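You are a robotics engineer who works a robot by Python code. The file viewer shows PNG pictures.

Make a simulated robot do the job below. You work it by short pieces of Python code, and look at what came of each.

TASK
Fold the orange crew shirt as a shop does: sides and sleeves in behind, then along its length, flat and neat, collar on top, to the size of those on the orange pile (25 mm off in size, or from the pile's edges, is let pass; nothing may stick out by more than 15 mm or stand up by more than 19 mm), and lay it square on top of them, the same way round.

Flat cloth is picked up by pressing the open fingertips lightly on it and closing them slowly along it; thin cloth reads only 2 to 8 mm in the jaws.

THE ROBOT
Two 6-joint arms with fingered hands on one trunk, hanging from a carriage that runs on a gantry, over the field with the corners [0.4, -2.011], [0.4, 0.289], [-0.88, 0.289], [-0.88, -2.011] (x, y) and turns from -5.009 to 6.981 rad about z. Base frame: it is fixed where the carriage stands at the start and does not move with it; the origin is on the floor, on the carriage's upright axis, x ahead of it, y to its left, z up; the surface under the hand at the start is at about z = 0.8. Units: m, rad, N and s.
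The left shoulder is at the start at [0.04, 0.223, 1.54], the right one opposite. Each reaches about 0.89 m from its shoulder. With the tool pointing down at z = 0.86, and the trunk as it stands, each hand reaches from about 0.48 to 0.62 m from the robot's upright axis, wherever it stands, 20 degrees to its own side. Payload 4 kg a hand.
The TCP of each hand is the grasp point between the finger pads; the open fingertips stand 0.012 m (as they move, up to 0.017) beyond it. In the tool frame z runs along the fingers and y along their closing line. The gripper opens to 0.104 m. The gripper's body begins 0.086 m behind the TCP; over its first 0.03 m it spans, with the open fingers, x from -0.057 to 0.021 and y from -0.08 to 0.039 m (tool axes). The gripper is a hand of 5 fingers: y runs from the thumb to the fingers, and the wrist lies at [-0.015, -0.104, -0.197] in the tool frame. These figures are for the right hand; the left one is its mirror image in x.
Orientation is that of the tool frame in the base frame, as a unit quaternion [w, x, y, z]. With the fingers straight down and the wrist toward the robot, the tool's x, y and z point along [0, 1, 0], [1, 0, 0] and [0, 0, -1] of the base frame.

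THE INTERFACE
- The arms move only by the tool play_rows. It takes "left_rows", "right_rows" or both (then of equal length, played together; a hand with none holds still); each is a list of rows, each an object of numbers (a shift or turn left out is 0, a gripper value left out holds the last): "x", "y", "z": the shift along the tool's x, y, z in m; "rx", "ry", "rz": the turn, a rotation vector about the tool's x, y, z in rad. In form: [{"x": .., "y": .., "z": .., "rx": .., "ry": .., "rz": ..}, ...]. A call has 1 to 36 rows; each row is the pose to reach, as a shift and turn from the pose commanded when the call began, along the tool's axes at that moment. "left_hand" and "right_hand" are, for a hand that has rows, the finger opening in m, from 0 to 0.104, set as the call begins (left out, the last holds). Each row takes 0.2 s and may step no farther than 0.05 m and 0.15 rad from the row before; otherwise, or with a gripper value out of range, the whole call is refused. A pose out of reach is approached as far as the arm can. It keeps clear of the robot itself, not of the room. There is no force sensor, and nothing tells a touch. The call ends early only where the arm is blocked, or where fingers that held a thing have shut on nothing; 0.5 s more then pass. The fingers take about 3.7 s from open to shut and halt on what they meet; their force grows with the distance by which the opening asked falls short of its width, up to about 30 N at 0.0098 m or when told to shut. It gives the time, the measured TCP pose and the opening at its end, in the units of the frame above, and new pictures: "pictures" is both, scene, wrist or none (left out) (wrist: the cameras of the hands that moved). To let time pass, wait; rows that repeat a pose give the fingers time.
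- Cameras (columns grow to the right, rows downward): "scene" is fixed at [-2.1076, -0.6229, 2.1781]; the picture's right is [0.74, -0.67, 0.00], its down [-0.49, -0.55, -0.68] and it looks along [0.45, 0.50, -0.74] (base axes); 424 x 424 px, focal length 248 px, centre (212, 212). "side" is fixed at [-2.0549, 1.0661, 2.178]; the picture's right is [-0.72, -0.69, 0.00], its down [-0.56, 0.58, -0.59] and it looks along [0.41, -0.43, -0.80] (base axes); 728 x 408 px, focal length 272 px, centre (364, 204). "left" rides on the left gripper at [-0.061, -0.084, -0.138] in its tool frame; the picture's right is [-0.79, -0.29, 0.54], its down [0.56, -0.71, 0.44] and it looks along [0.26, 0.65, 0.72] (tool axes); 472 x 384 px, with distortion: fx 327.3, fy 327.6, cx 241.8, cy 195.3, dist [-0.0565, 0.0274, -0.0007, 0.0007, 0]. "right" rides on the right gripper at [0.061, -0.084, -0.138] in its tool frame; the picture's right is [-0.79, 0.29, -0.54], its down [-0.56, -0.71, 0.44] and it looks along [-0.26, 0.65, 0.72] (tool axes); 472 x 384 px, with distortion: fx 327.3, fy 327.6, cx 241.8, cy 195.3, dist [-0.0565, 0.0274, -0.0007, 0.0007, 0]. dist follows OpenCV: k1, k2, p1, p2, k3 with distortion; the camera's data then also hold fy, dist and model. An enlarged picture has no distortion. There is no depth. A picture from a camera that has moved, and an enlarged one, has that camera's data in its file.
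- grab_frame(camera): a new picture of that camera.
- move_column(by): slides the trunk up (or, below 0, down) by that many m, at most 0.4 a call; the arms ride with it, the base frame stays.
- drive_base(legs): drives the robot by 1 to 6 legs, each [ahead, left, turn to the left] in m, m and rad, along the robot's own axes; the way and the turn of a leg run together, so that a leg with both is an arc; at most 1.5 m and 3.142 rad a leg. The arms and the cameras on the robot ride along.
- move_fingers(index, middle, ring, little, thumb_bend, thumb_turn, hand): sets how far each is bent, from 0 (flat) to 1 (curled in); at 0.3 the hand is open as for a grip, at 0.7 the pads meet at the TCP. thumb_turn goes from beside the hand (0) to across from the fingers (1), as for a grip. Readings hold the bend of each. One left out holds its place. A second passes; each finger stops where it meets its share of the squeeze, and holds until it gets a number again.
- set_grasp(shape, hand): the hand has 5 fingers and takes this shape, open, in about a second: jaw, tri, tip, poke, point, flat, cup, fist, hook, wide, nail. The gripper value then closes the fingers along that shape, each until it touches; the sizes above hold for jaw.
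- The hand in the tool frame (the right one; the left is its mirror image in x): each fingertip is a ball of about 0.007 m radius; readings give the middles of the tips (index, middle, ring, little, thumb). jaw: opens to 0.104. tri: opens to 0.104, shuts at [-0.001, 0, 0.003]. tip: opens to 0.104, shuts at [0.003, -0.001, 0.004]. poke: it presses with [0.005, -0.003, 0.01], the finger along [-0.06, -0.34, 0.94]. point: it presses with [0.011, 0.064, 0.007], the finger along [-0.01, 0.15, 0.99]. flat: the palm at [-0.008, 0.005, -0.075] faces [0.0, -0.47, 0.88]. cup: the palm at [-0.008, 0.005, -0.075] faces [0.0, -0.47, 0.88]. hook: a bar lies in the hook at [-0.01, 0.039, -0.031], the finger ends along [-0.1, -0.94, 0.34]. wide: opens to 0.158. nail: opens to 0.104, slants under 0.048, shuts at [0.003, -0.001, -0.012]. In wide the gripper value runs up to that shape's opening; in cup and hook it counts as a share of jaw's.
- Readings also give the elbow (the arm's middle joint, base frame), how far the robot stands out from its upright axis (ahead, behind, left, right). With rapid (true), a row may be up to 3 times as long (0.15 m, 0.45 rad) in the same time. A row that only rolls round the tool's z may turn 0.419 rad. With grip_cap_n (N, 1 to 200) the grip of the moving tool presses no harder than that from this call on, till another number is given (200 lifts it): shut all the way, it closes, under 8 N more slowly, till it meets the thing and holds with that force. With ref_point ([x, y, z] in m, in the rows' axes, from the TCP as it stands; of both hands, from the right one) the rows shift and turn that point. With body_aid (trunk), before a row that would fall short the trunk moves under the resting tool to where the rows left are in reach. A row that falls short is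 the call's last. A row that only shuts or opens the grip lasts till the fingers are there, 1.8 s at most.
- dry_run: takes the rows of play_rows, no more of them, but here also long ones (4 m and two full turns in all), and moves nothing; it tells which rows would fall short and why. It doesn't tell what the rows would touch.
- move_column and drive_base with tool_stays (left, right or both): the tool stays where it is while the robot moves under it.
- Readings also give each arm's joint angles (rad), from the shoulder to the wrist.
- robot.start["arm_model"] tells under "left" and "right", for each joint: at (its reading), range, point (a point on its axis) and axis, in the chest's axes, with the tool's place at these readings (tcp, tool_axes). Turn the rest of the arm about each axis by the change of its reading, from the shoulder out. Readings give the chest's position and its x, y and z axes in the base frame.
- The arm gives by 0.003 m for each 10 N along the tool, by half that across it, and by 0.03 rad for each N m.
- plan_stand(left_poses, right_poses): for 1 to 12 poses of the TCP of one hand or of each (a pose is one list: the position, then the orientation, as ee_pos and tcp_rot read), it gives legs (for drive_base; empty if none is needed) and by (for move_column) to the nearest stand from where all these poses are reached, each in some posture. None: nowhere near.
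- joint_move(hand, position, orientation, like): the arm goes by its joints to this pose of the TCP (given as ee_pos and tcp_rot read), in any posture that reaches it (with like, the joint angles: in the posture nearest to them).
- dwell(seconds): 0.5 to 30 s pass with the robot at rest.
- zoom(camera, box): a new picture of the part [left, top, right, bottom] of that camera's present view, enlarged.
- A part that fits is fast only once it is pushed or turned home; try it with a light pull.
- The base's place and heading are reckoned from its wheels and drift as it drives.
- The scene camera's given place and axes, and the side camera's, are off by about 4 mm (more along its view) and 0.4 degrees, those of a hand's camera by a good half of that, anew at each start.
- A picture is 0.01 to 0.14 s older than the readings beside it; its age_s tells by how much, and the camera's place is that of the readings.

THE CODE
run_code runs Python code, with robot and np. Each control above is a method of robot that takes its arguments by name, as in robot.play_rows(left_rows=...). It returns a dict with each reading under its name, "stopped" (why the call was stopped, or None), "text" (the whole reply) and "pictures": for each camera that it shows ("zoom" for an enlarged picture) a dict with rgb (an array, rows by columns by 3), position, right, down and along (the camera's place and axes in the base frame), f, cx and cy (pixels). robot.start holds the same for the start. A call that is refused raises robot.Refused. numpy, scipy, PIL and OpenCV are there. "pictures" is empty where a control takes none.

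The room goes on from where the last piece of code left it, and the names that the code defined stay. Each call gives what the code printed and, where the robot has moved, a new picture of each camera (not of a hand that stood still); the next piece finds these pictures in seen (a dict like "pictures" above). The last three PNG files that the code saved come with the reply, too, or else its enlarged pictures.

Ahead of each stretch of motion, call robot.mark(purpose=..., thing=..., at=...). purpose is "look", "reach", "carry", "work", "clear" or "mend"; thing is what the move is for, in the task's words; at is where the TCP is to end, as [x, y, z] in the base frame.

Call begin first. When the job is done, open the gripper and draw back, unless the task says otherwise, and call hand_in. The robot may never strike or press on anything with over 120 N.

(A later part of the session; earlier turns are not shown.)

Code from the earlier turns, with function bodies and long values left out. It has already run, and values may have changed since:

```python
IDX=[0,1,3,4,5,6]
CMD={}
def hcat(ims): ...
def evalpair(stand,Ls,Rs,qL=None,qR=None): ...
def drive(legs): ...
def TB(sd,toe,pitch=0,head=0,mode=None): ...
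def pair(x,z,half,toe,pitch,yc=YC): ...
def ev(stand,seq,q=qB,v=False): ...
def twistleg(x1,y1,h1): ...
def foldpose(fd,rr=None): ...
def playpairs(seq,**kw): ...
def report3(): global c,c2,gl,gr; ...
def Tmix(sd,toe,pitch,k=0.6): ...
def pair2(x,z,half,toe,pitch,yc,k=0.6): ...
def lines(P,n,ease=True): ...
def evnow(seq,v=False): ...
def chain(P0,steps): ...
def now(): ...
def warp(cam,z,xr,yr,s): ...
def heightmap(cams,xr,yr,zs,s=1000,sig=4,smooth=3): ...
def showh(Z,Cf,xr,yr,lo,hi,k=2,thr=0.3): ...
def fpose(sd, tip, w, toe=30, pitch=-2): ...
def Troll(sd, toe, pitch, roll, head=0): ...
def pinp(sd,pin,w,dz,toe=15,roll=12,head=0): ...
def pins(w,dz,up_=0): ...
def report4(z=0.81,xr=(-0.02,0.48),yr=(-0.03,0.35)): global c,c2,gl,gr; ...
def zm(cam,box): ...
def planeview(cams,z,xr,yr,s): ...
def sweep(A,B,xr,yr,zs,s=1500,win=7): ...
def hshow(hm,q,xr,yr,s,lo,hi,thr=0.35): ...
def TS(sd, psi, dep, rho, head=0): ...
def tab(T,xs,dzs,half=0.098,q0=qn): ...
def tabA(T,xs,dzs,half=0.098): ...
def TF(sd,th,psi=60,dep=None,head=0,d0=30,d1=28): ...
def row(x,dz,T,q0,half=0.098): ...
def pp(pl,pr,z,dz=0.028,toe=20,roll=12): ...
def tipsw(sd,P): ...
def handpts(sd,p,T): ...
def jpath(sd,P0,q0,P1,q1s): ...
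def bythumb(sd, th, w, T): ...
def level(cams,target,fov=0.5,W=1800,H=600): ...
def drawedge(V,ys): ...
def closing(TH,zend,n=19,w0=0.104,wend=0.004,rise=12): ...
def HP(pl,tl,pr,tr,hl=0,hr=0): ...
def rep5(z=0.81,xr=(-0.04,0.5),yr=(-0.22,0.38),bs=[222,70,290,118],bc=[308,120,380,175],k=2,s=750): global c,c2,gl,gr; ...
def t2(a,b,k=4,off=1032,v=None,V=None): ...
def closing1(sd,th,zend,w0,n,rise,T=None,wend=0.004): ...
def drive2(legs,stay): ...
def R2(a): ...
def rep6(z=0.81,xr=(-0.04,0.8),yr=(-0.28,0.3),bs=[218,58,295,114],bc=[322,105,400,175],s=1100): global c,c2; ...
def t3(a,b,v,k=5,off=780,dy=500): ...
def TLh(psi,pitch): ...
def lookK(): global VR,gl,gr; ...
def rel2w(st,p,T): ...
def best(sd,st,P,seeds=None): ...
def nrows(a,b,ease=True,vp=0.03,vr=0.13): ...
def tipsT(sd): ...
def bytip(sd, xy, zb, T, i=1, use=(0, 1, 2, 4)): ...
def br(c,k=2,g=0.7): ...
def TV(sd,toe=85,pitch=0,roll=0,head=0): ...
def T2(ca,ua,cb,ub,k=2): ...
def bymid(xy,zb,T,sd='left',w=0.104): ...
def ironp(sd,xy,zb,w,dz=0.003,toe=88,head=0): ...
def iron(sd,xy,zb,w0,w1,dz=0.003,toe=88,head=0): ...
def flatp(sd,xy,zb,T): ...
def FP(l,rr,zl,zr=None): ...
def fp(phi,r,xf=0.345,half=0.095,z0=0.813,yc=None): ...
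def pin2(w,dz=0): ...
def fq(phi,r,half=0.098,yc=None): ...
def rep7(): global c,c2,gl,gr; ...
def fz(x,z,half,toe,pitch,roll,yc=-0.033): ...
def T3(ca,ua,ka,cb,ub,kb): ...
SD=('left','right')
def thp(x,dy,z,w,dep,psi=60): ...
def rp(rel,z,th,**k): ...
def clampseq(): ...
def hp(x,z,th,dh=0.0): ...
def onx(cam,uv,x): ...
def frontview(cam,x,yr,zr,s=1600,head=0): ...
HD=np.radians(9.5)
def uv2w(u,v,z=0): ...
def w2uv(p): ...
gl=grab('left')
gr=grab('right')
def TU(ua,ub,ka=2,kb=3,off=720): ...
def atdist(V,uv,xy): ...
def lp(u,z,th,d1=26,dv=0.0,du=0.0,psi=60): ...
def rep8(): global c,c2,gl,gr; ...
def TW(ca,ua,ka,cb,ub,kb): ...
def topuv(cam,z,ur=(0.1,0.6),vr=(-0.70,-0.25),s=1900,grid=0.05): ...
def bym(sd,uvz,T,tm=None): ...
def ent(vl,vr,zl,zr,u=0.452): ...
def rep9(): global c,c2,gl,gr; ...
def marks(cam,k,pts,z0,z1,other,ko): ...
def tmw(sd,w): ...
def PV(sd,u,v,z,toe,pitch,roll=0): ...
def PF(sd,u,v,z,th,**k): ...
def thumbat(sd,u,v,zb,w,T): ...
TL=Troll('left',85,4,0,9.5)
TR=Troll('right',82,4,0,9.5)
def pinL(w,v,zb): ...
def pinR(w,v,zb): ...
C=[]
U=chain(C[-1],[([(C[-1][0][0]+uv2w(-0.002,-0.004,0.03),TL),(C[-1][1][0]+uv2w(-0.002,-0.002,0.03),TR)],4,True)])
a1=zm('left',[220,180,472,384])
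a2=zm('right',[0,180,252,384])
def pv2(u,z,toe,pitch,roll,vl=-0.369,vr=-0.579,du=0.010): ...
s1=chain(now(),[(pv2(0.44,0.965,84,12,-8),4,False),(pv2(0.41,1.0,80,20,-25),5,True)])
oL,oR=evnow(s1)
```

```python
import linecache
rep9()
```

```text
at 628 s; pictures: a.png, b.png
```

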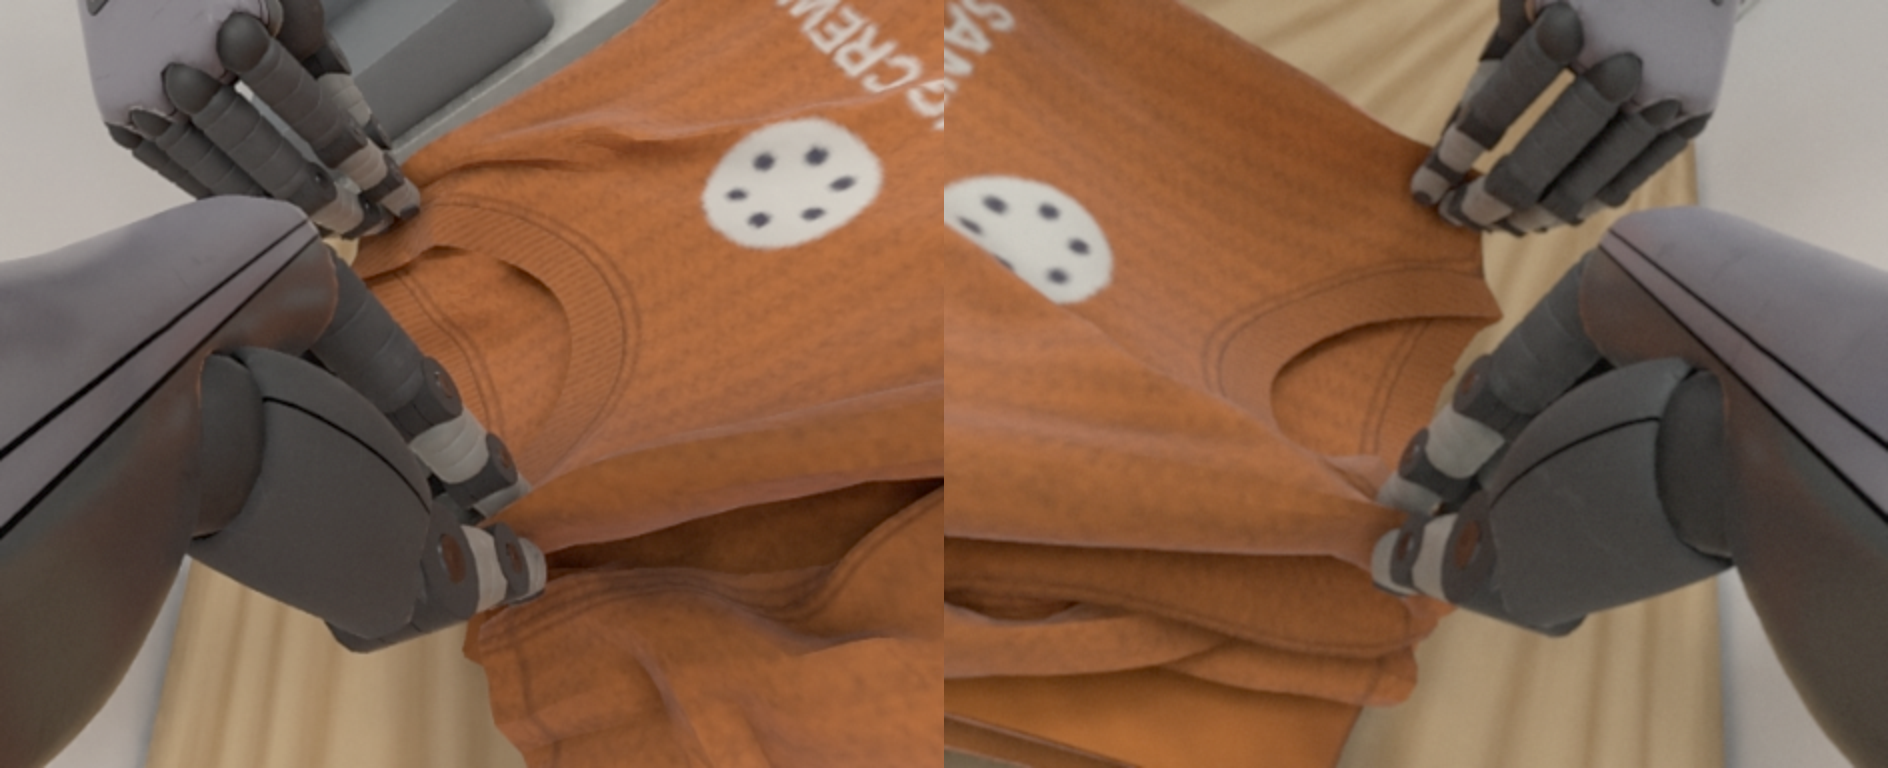

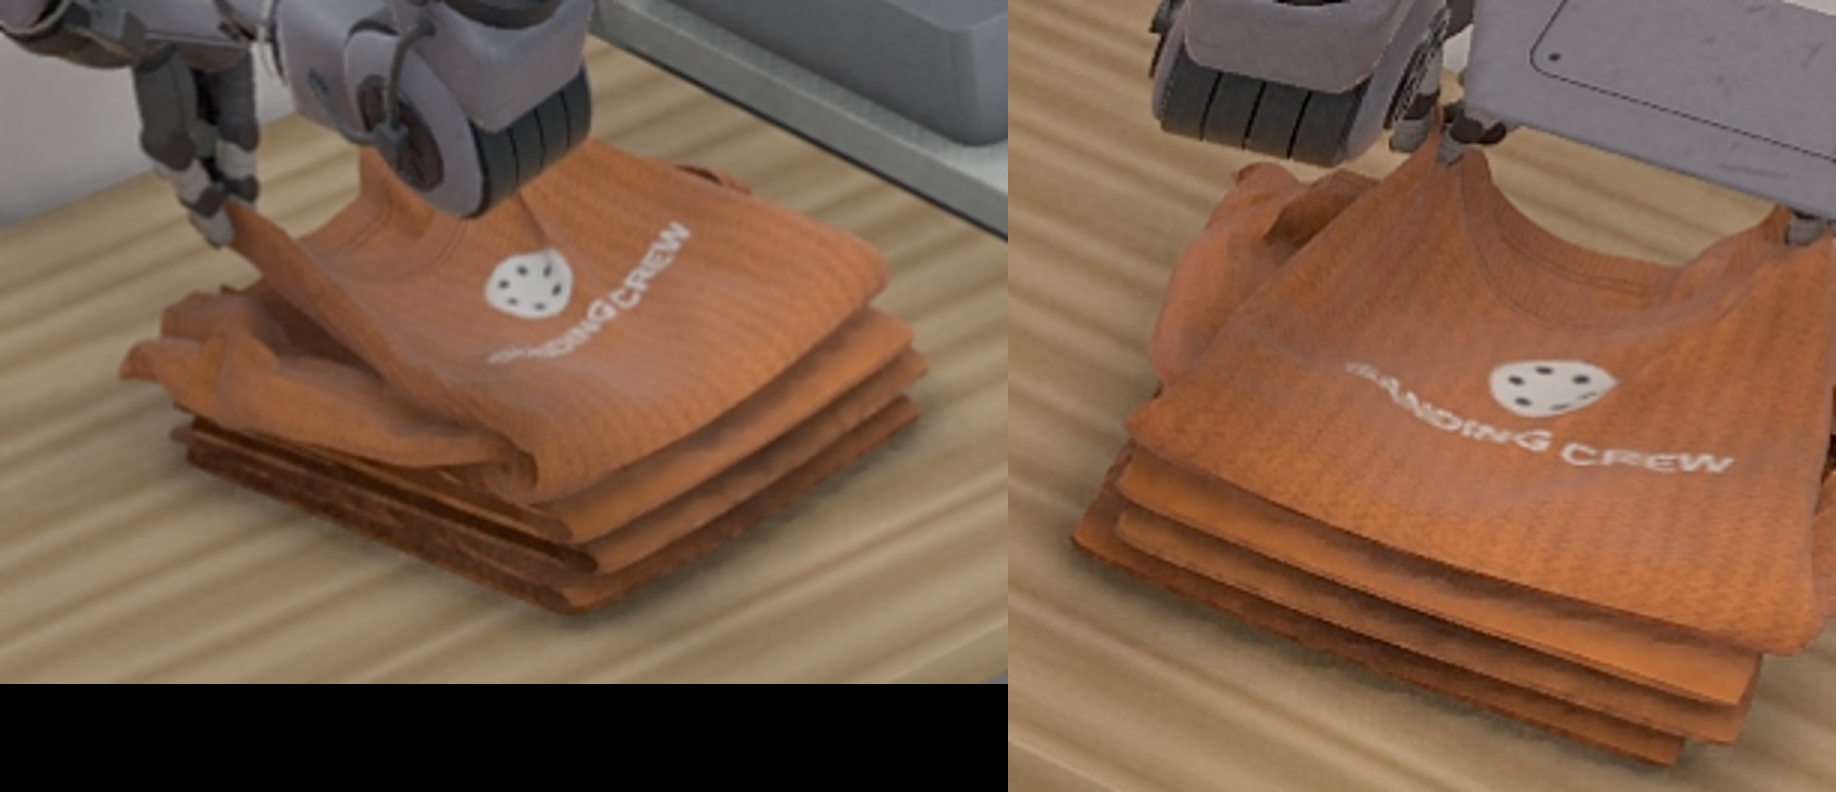

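```python
s1=chain(now(),[(pv2(0.44,0.965,84,12,-8),4,False),(pv2(0.41,1.0,80,20,-25),5,True)])
evnow(s1)
robot.mark(purpose='mend',thing='orange crew shirt: upper half, peeled back',at=[float(x) for x in s1[-1][0][0]])
r=playpairs(s1)
rep9()
```

```text
err 0.0000 margin 0.11 sv 0.108 clear 0.063
t 629.8 stopped None chest [-0.0088, -0.4821, 1.3814] base [-0.0097, -0.4806, 0.165]
  left [ 0.4651 -0.2975  0.9996] dev [-0.2 -1.2 -0.4] rot [0.002 0.003 0.005] w 0.0 bend [0.7, 0.71, 0.71, 0.72, 0.67, 1.0] tipz [0.9873 0.9934 1.0042 1.0207 0.9843]
  right [ 0.5097 -0.5016  1.    ] dev [-0.1  0.1  0. ] rot [-0.004 -0.     0.003] w 0.0 bend [0.69, 0.7, 0.72, 0.72, 0.7, 1.0] tipz [0.9882 0.9929 1.0035 1.0206 0.987 ]
at 630 s; pictures: scene, right, left, side, a.png, b.png
```

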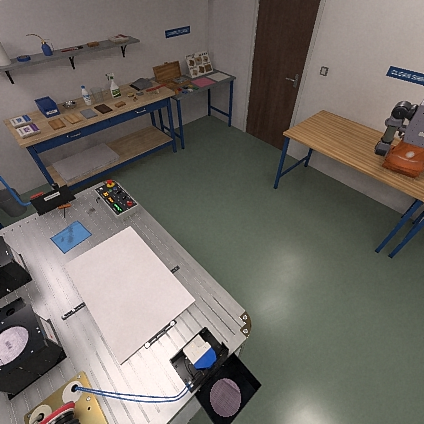

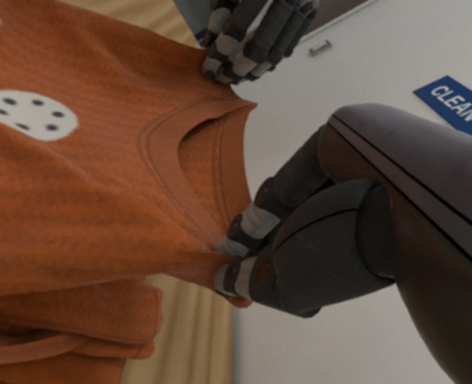

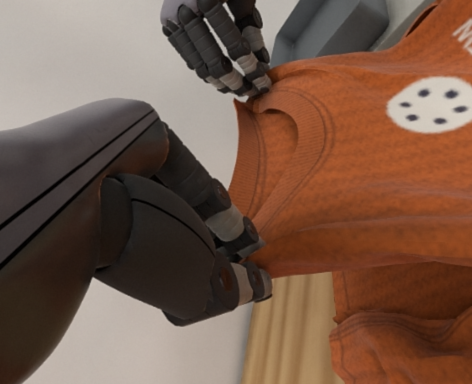

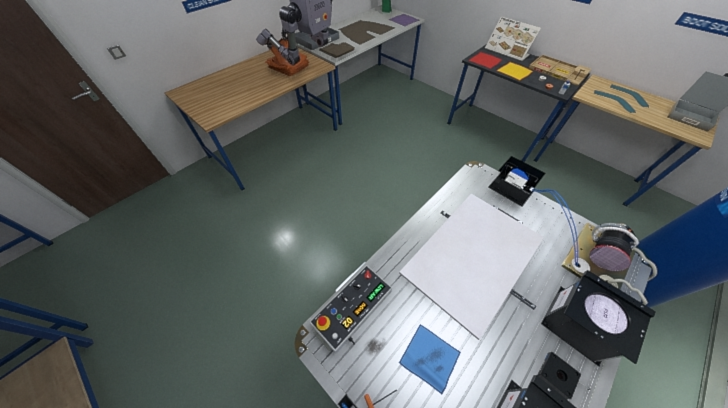

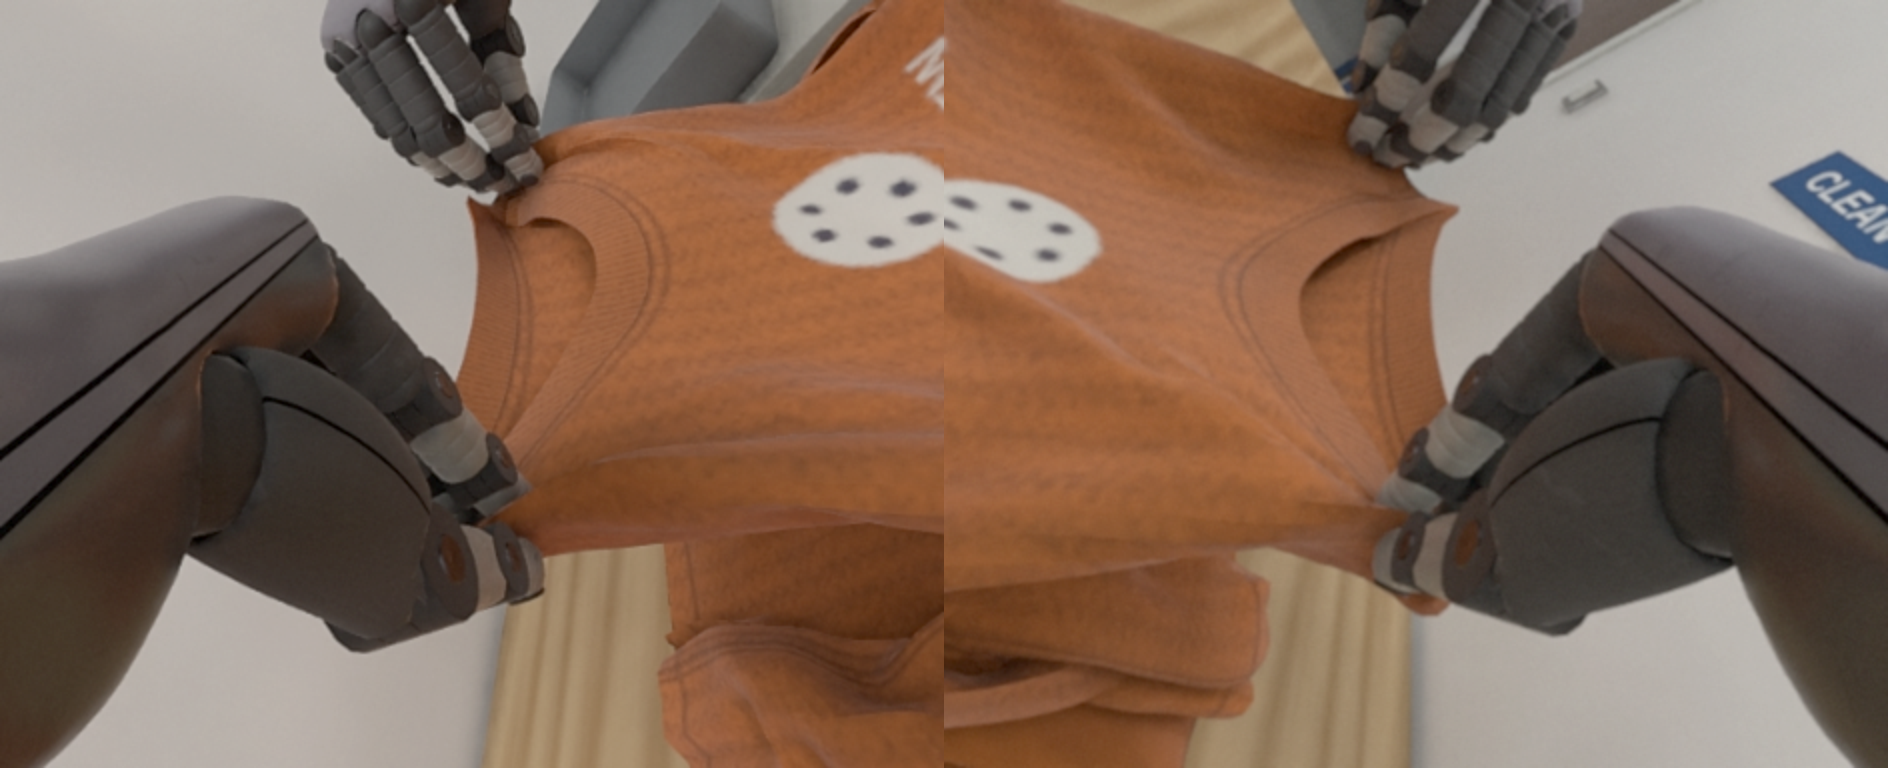

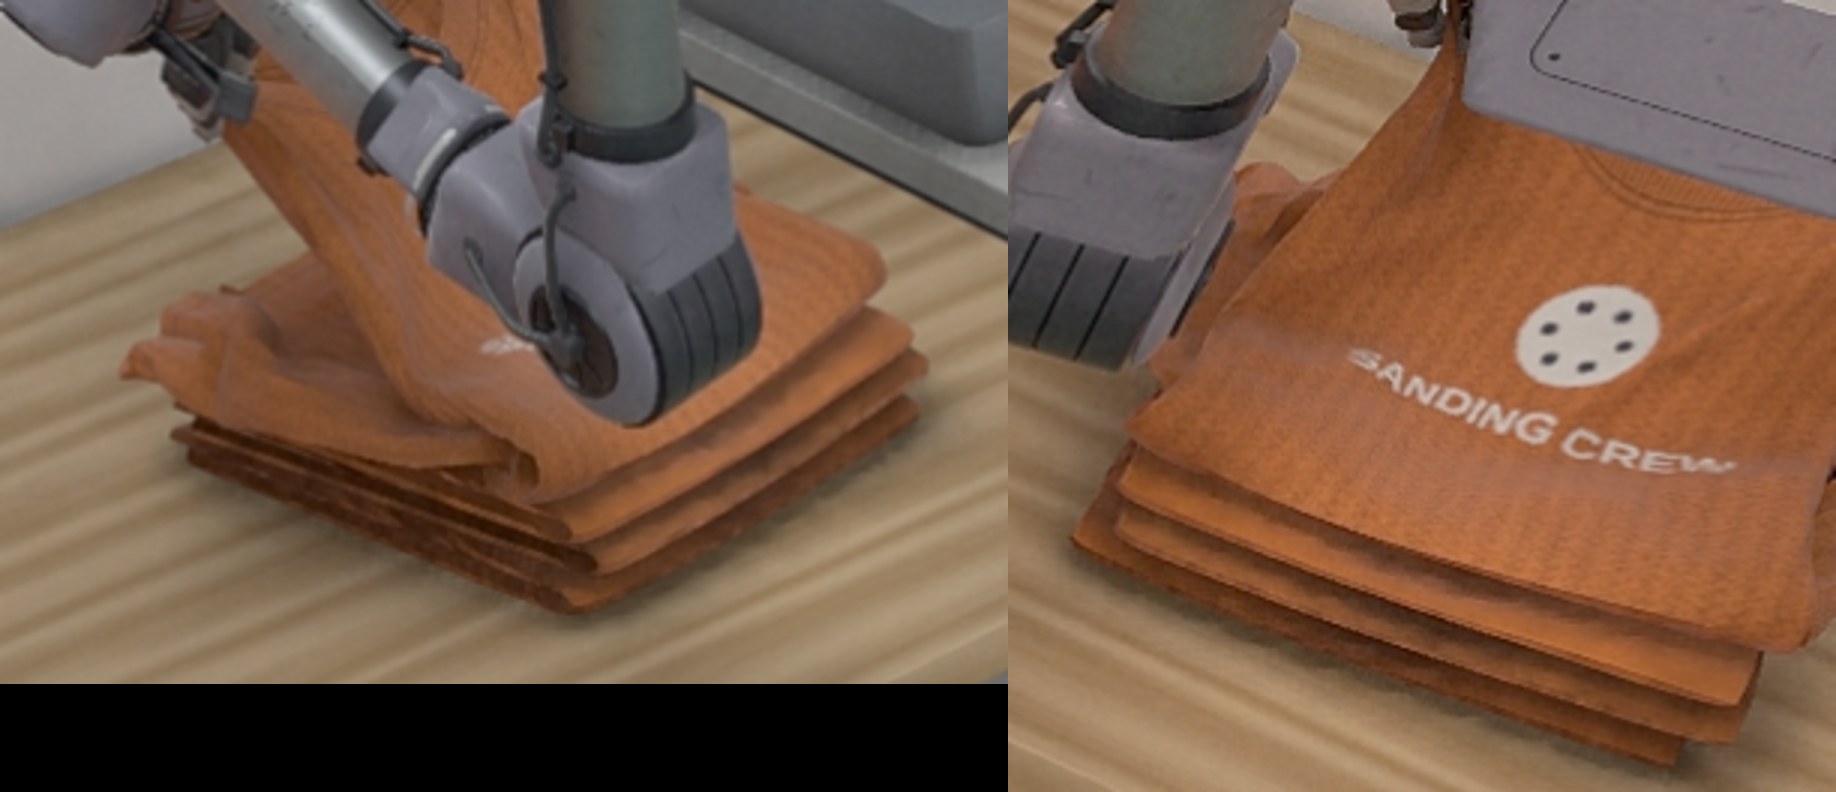

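```python
robot.mark(purpose='mend',thing='orange crew shirt: upper half, peeled back',at=[float(x) for x in uv2w(0.17,-0.369,1.0)])
r=drive([[-0.13,0,0]])
print(w2uv(CMD['left'][0]),w2uv(CMD['right'][0]))
rep9()
```

```text
t 631.8 stopped None chest [-0.1366, -0.5031, 1.3814] base [-0.1372, -0.502, 0.17]
  left [ 0.3377 -0.3188  0.9998] dev [ 0.2 -1.5 -0.2] rot [0.003 0.005 0.002] w 0.0 bend [0.7, 0.71, 0.71, 0.72, 0.67, 1.0] tipz [0.9875 0.9936 1.0044 1.0209 0.9845]
  right [ 0.3819 -0.5231  1.0003] dev [-0.1 -0.4  0.3] rot [-0.003  0.001  0.005] w 0.0 bend [0.69, 0.7, 0.72, 0.72, 0.7, 1.0] tipz [0.9885 0.9932 1.0038 1.0208 0.9871]
[ 0.2805 -0.3686  1.    ] [ 0.2905 -0.5786  1.    ]
at 632 s; pictures: scene, right, left, side, a.png, b.png
```

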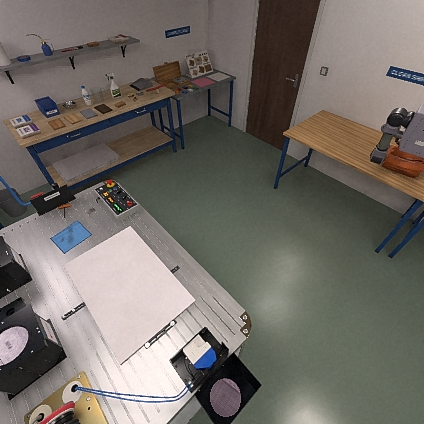

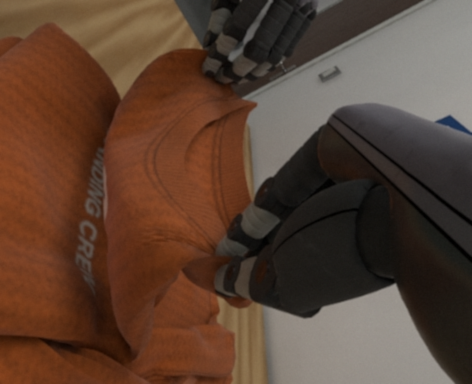

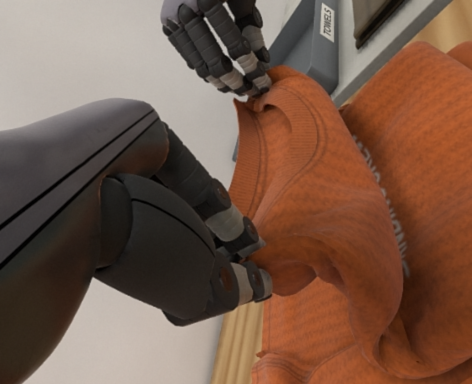

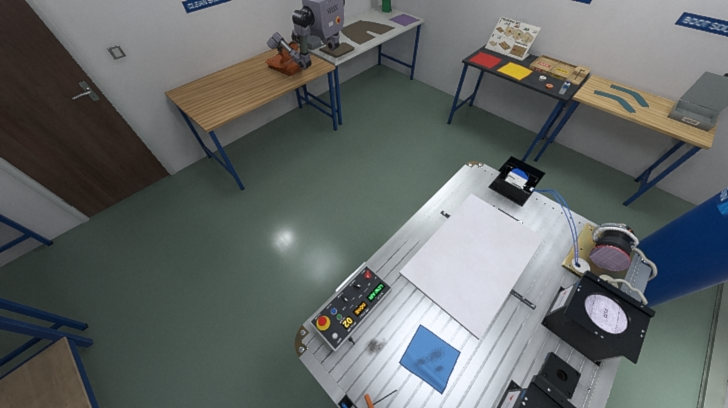

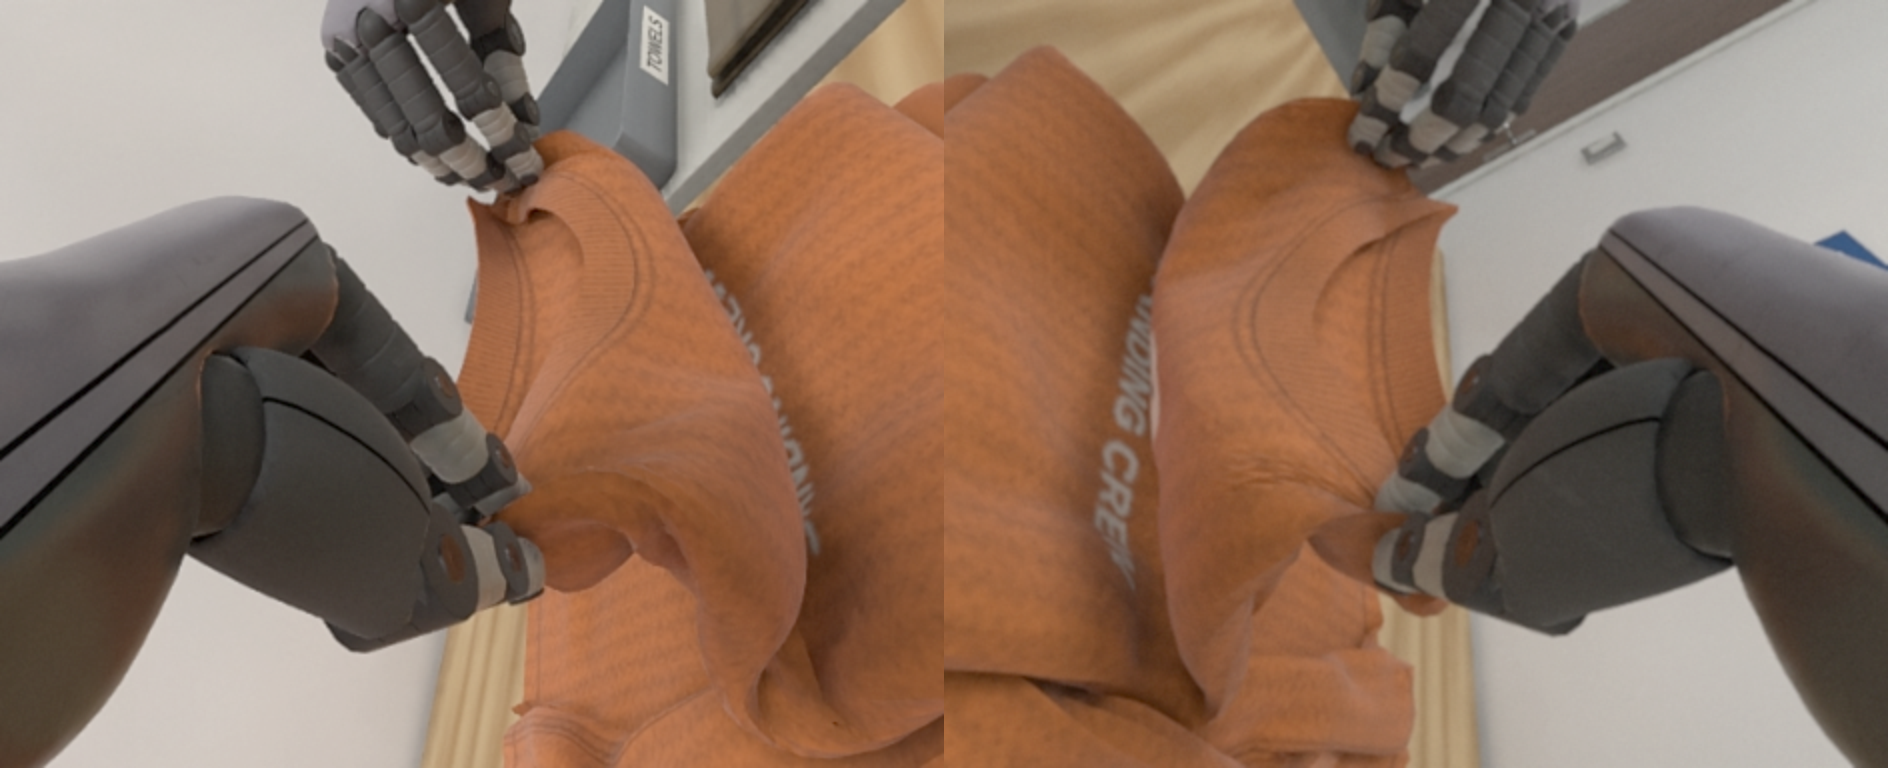

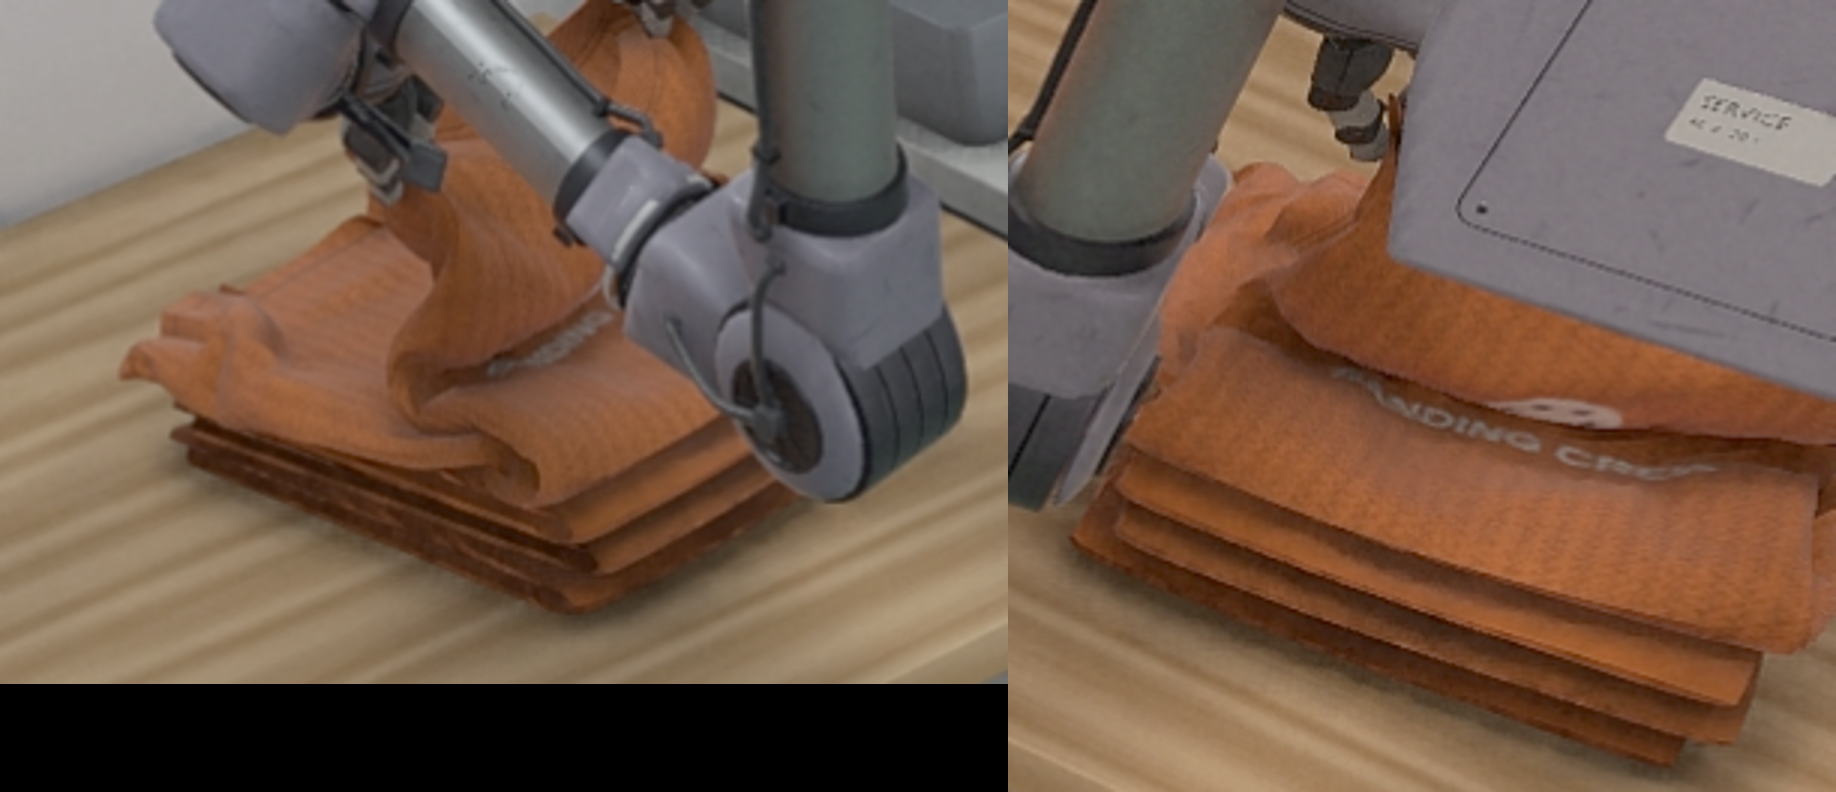

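```python
r=drive([[-0.11,0,0]])
print(w2uv(CMD['left'][0]),w2uv(CMD['right'][0]))
rep9()
```

```text
t 633.3 stopped None chest [-0.2466, -0.5214, 1.3813] base [-0.2465, -0.5229, 0.169]
  left [ 0.2275 -0.3372  0.9994] dev [ 0.  -1.6 -0.6] rot [0.003 0.005 0.002] w 0.0 bend [0.7, 0.71, 0.71, 0.72, 0.67, 1.0] tipz [0.9871 0.9932 1.004  1.0205 0.9841]
  right [ 0.2717 -0.5414  0.9999] dev [-0.3 -0.4 -0.1] rot [-0.004  0.002  0.003] w 0.0 bend [0.69, 0.7, 0.72, 0.72, 0.7, 1.0] tipz [0.9881 0.9928 1.0034 1.0204 0.9868]
[ 0.169  -0.3685  1.    ] [ 0.179  -0.5785  1.    ]
at 634 s; pictures: scene, right, left, side, a.png, b.png
```

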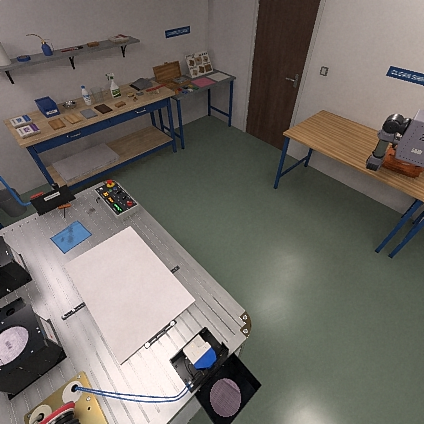

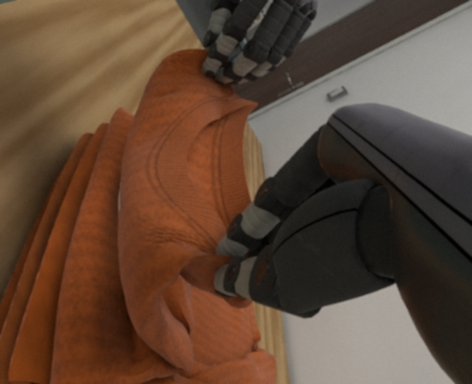

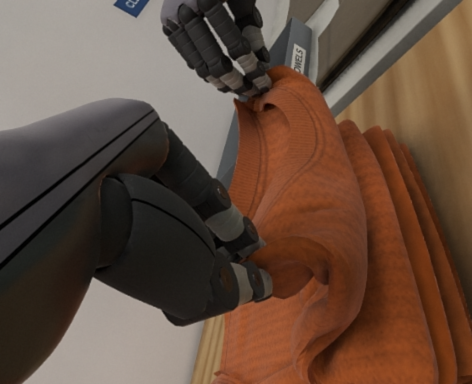

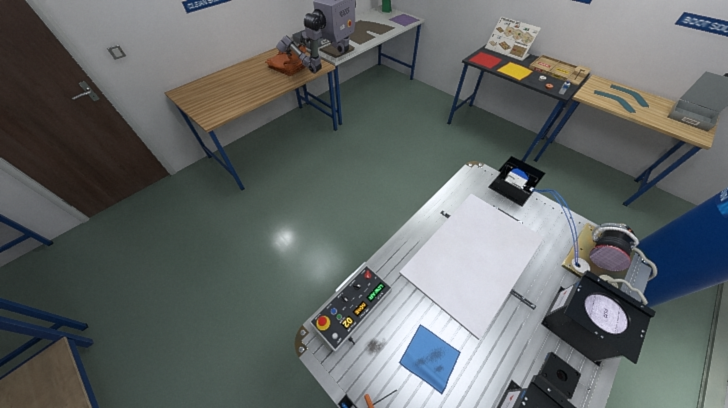

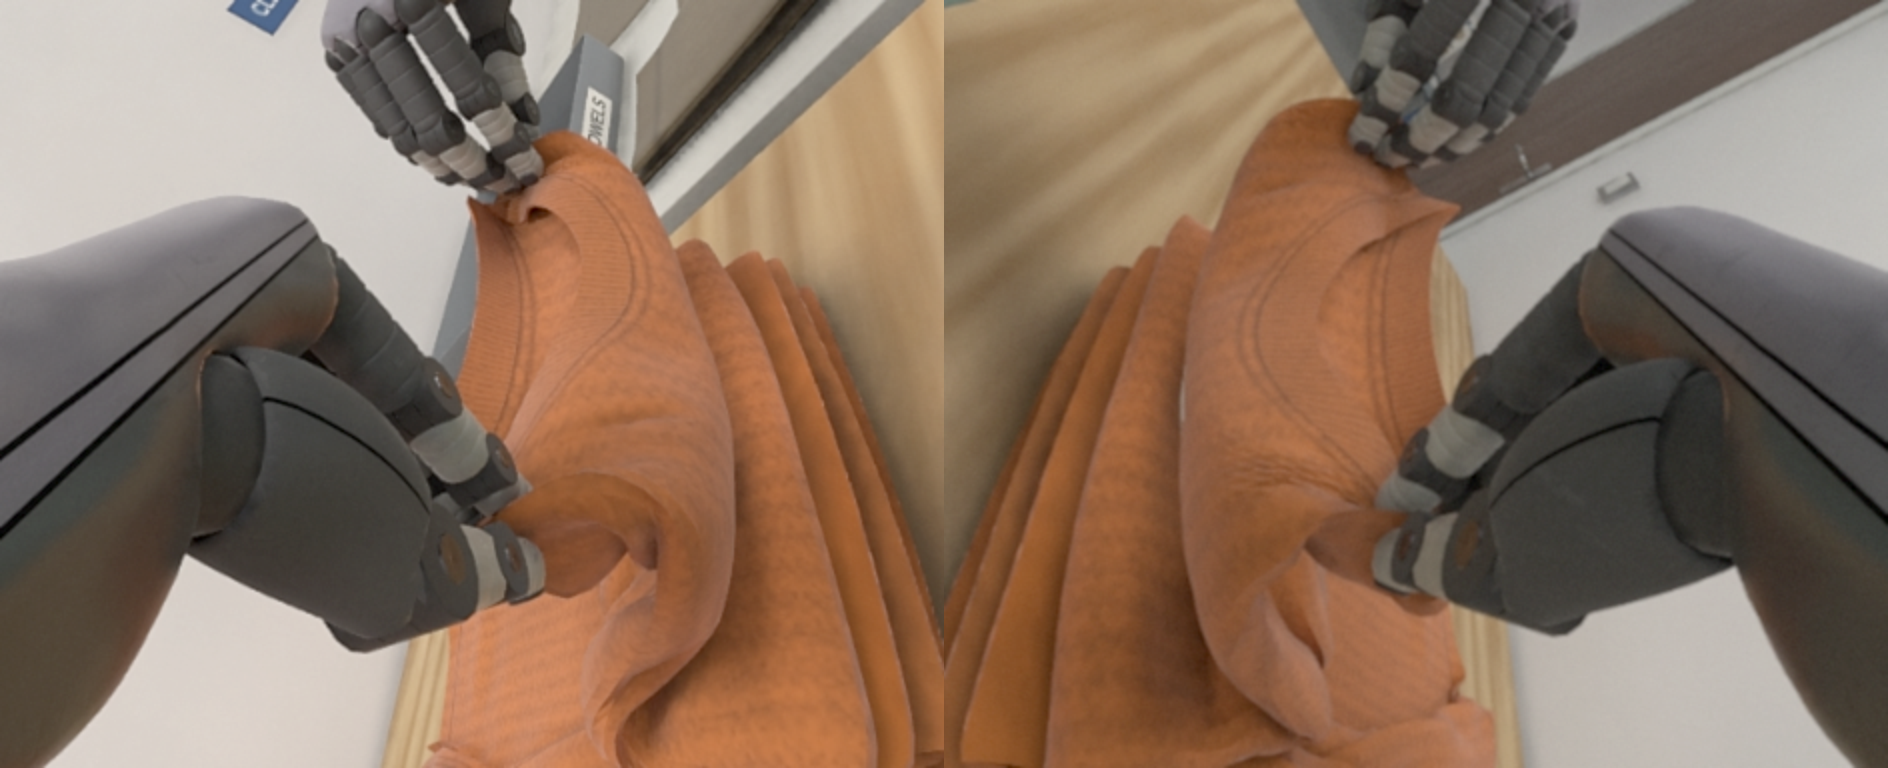

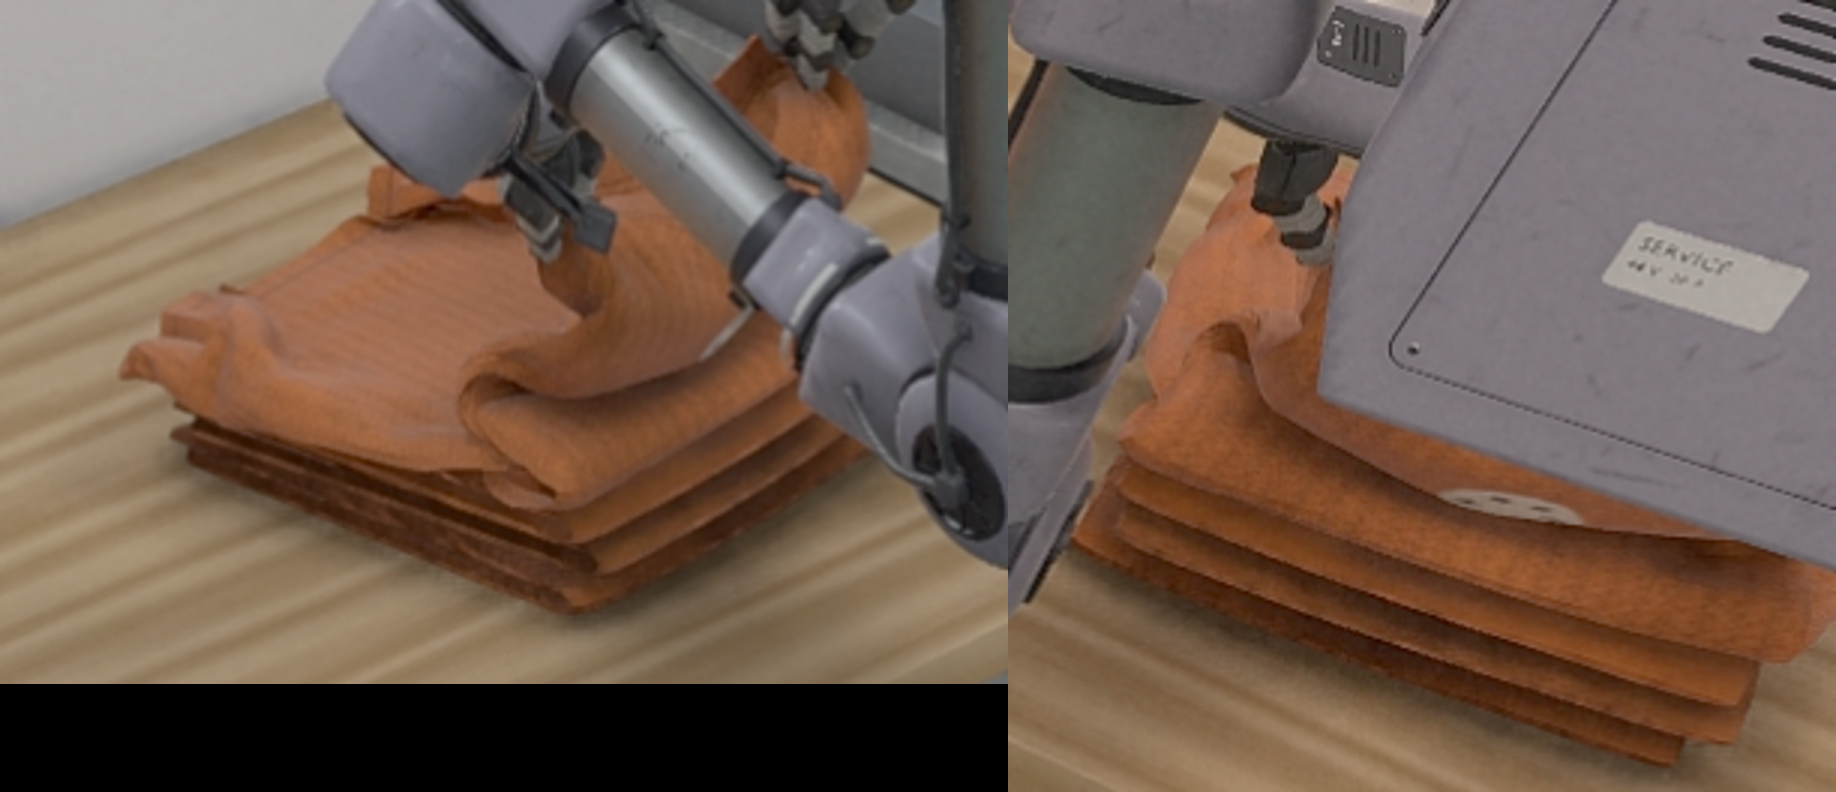

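```python
s2=chain(now(),[(pv2(0.172,0.97,82,16,-16),3,False),(pv2(0.19,0.942,84,10,-6),4,True)])
evnow(s2)
robot.mark(purpose='mend',thing='orange crew shirt: upper half, set back',at=[float(x) for x in s2[-1][0][0]])
r=playpairs(s2)
rep9()
```

```text
err 0.0000 margin 0.13 sv 0.112 clear 0.100
t 635.5 stopped None chest [-0.2468, -0.5214, 1.3814] base [-0.2469, -0.523, 0.169]
  left [ 0.248  -0.3341  0.9418] dev [-0.3 -1.5 -0.2] rot [0.004 0.004 0.003] w 0.0 bend [0.7, 0.71, 0.71, 0.72, 0.67, 1.0] tipz [0.9305 0.9317 0.9386 0.9516 0.9287]
  right [ 0.2926 -0.5387  0.9417] dev [-0.2 -0.7 -0.3] rot [-0.002  0.003  0.005] w 0.0 bend [0.69, 0.7, 0.72, 0.72, 0.7, 1.0] tipz [0.9304 0.9306 0.9374 0.9508 0.9294]
at 636 s; pictures: scene, right, left, side, a.png, b.png
```

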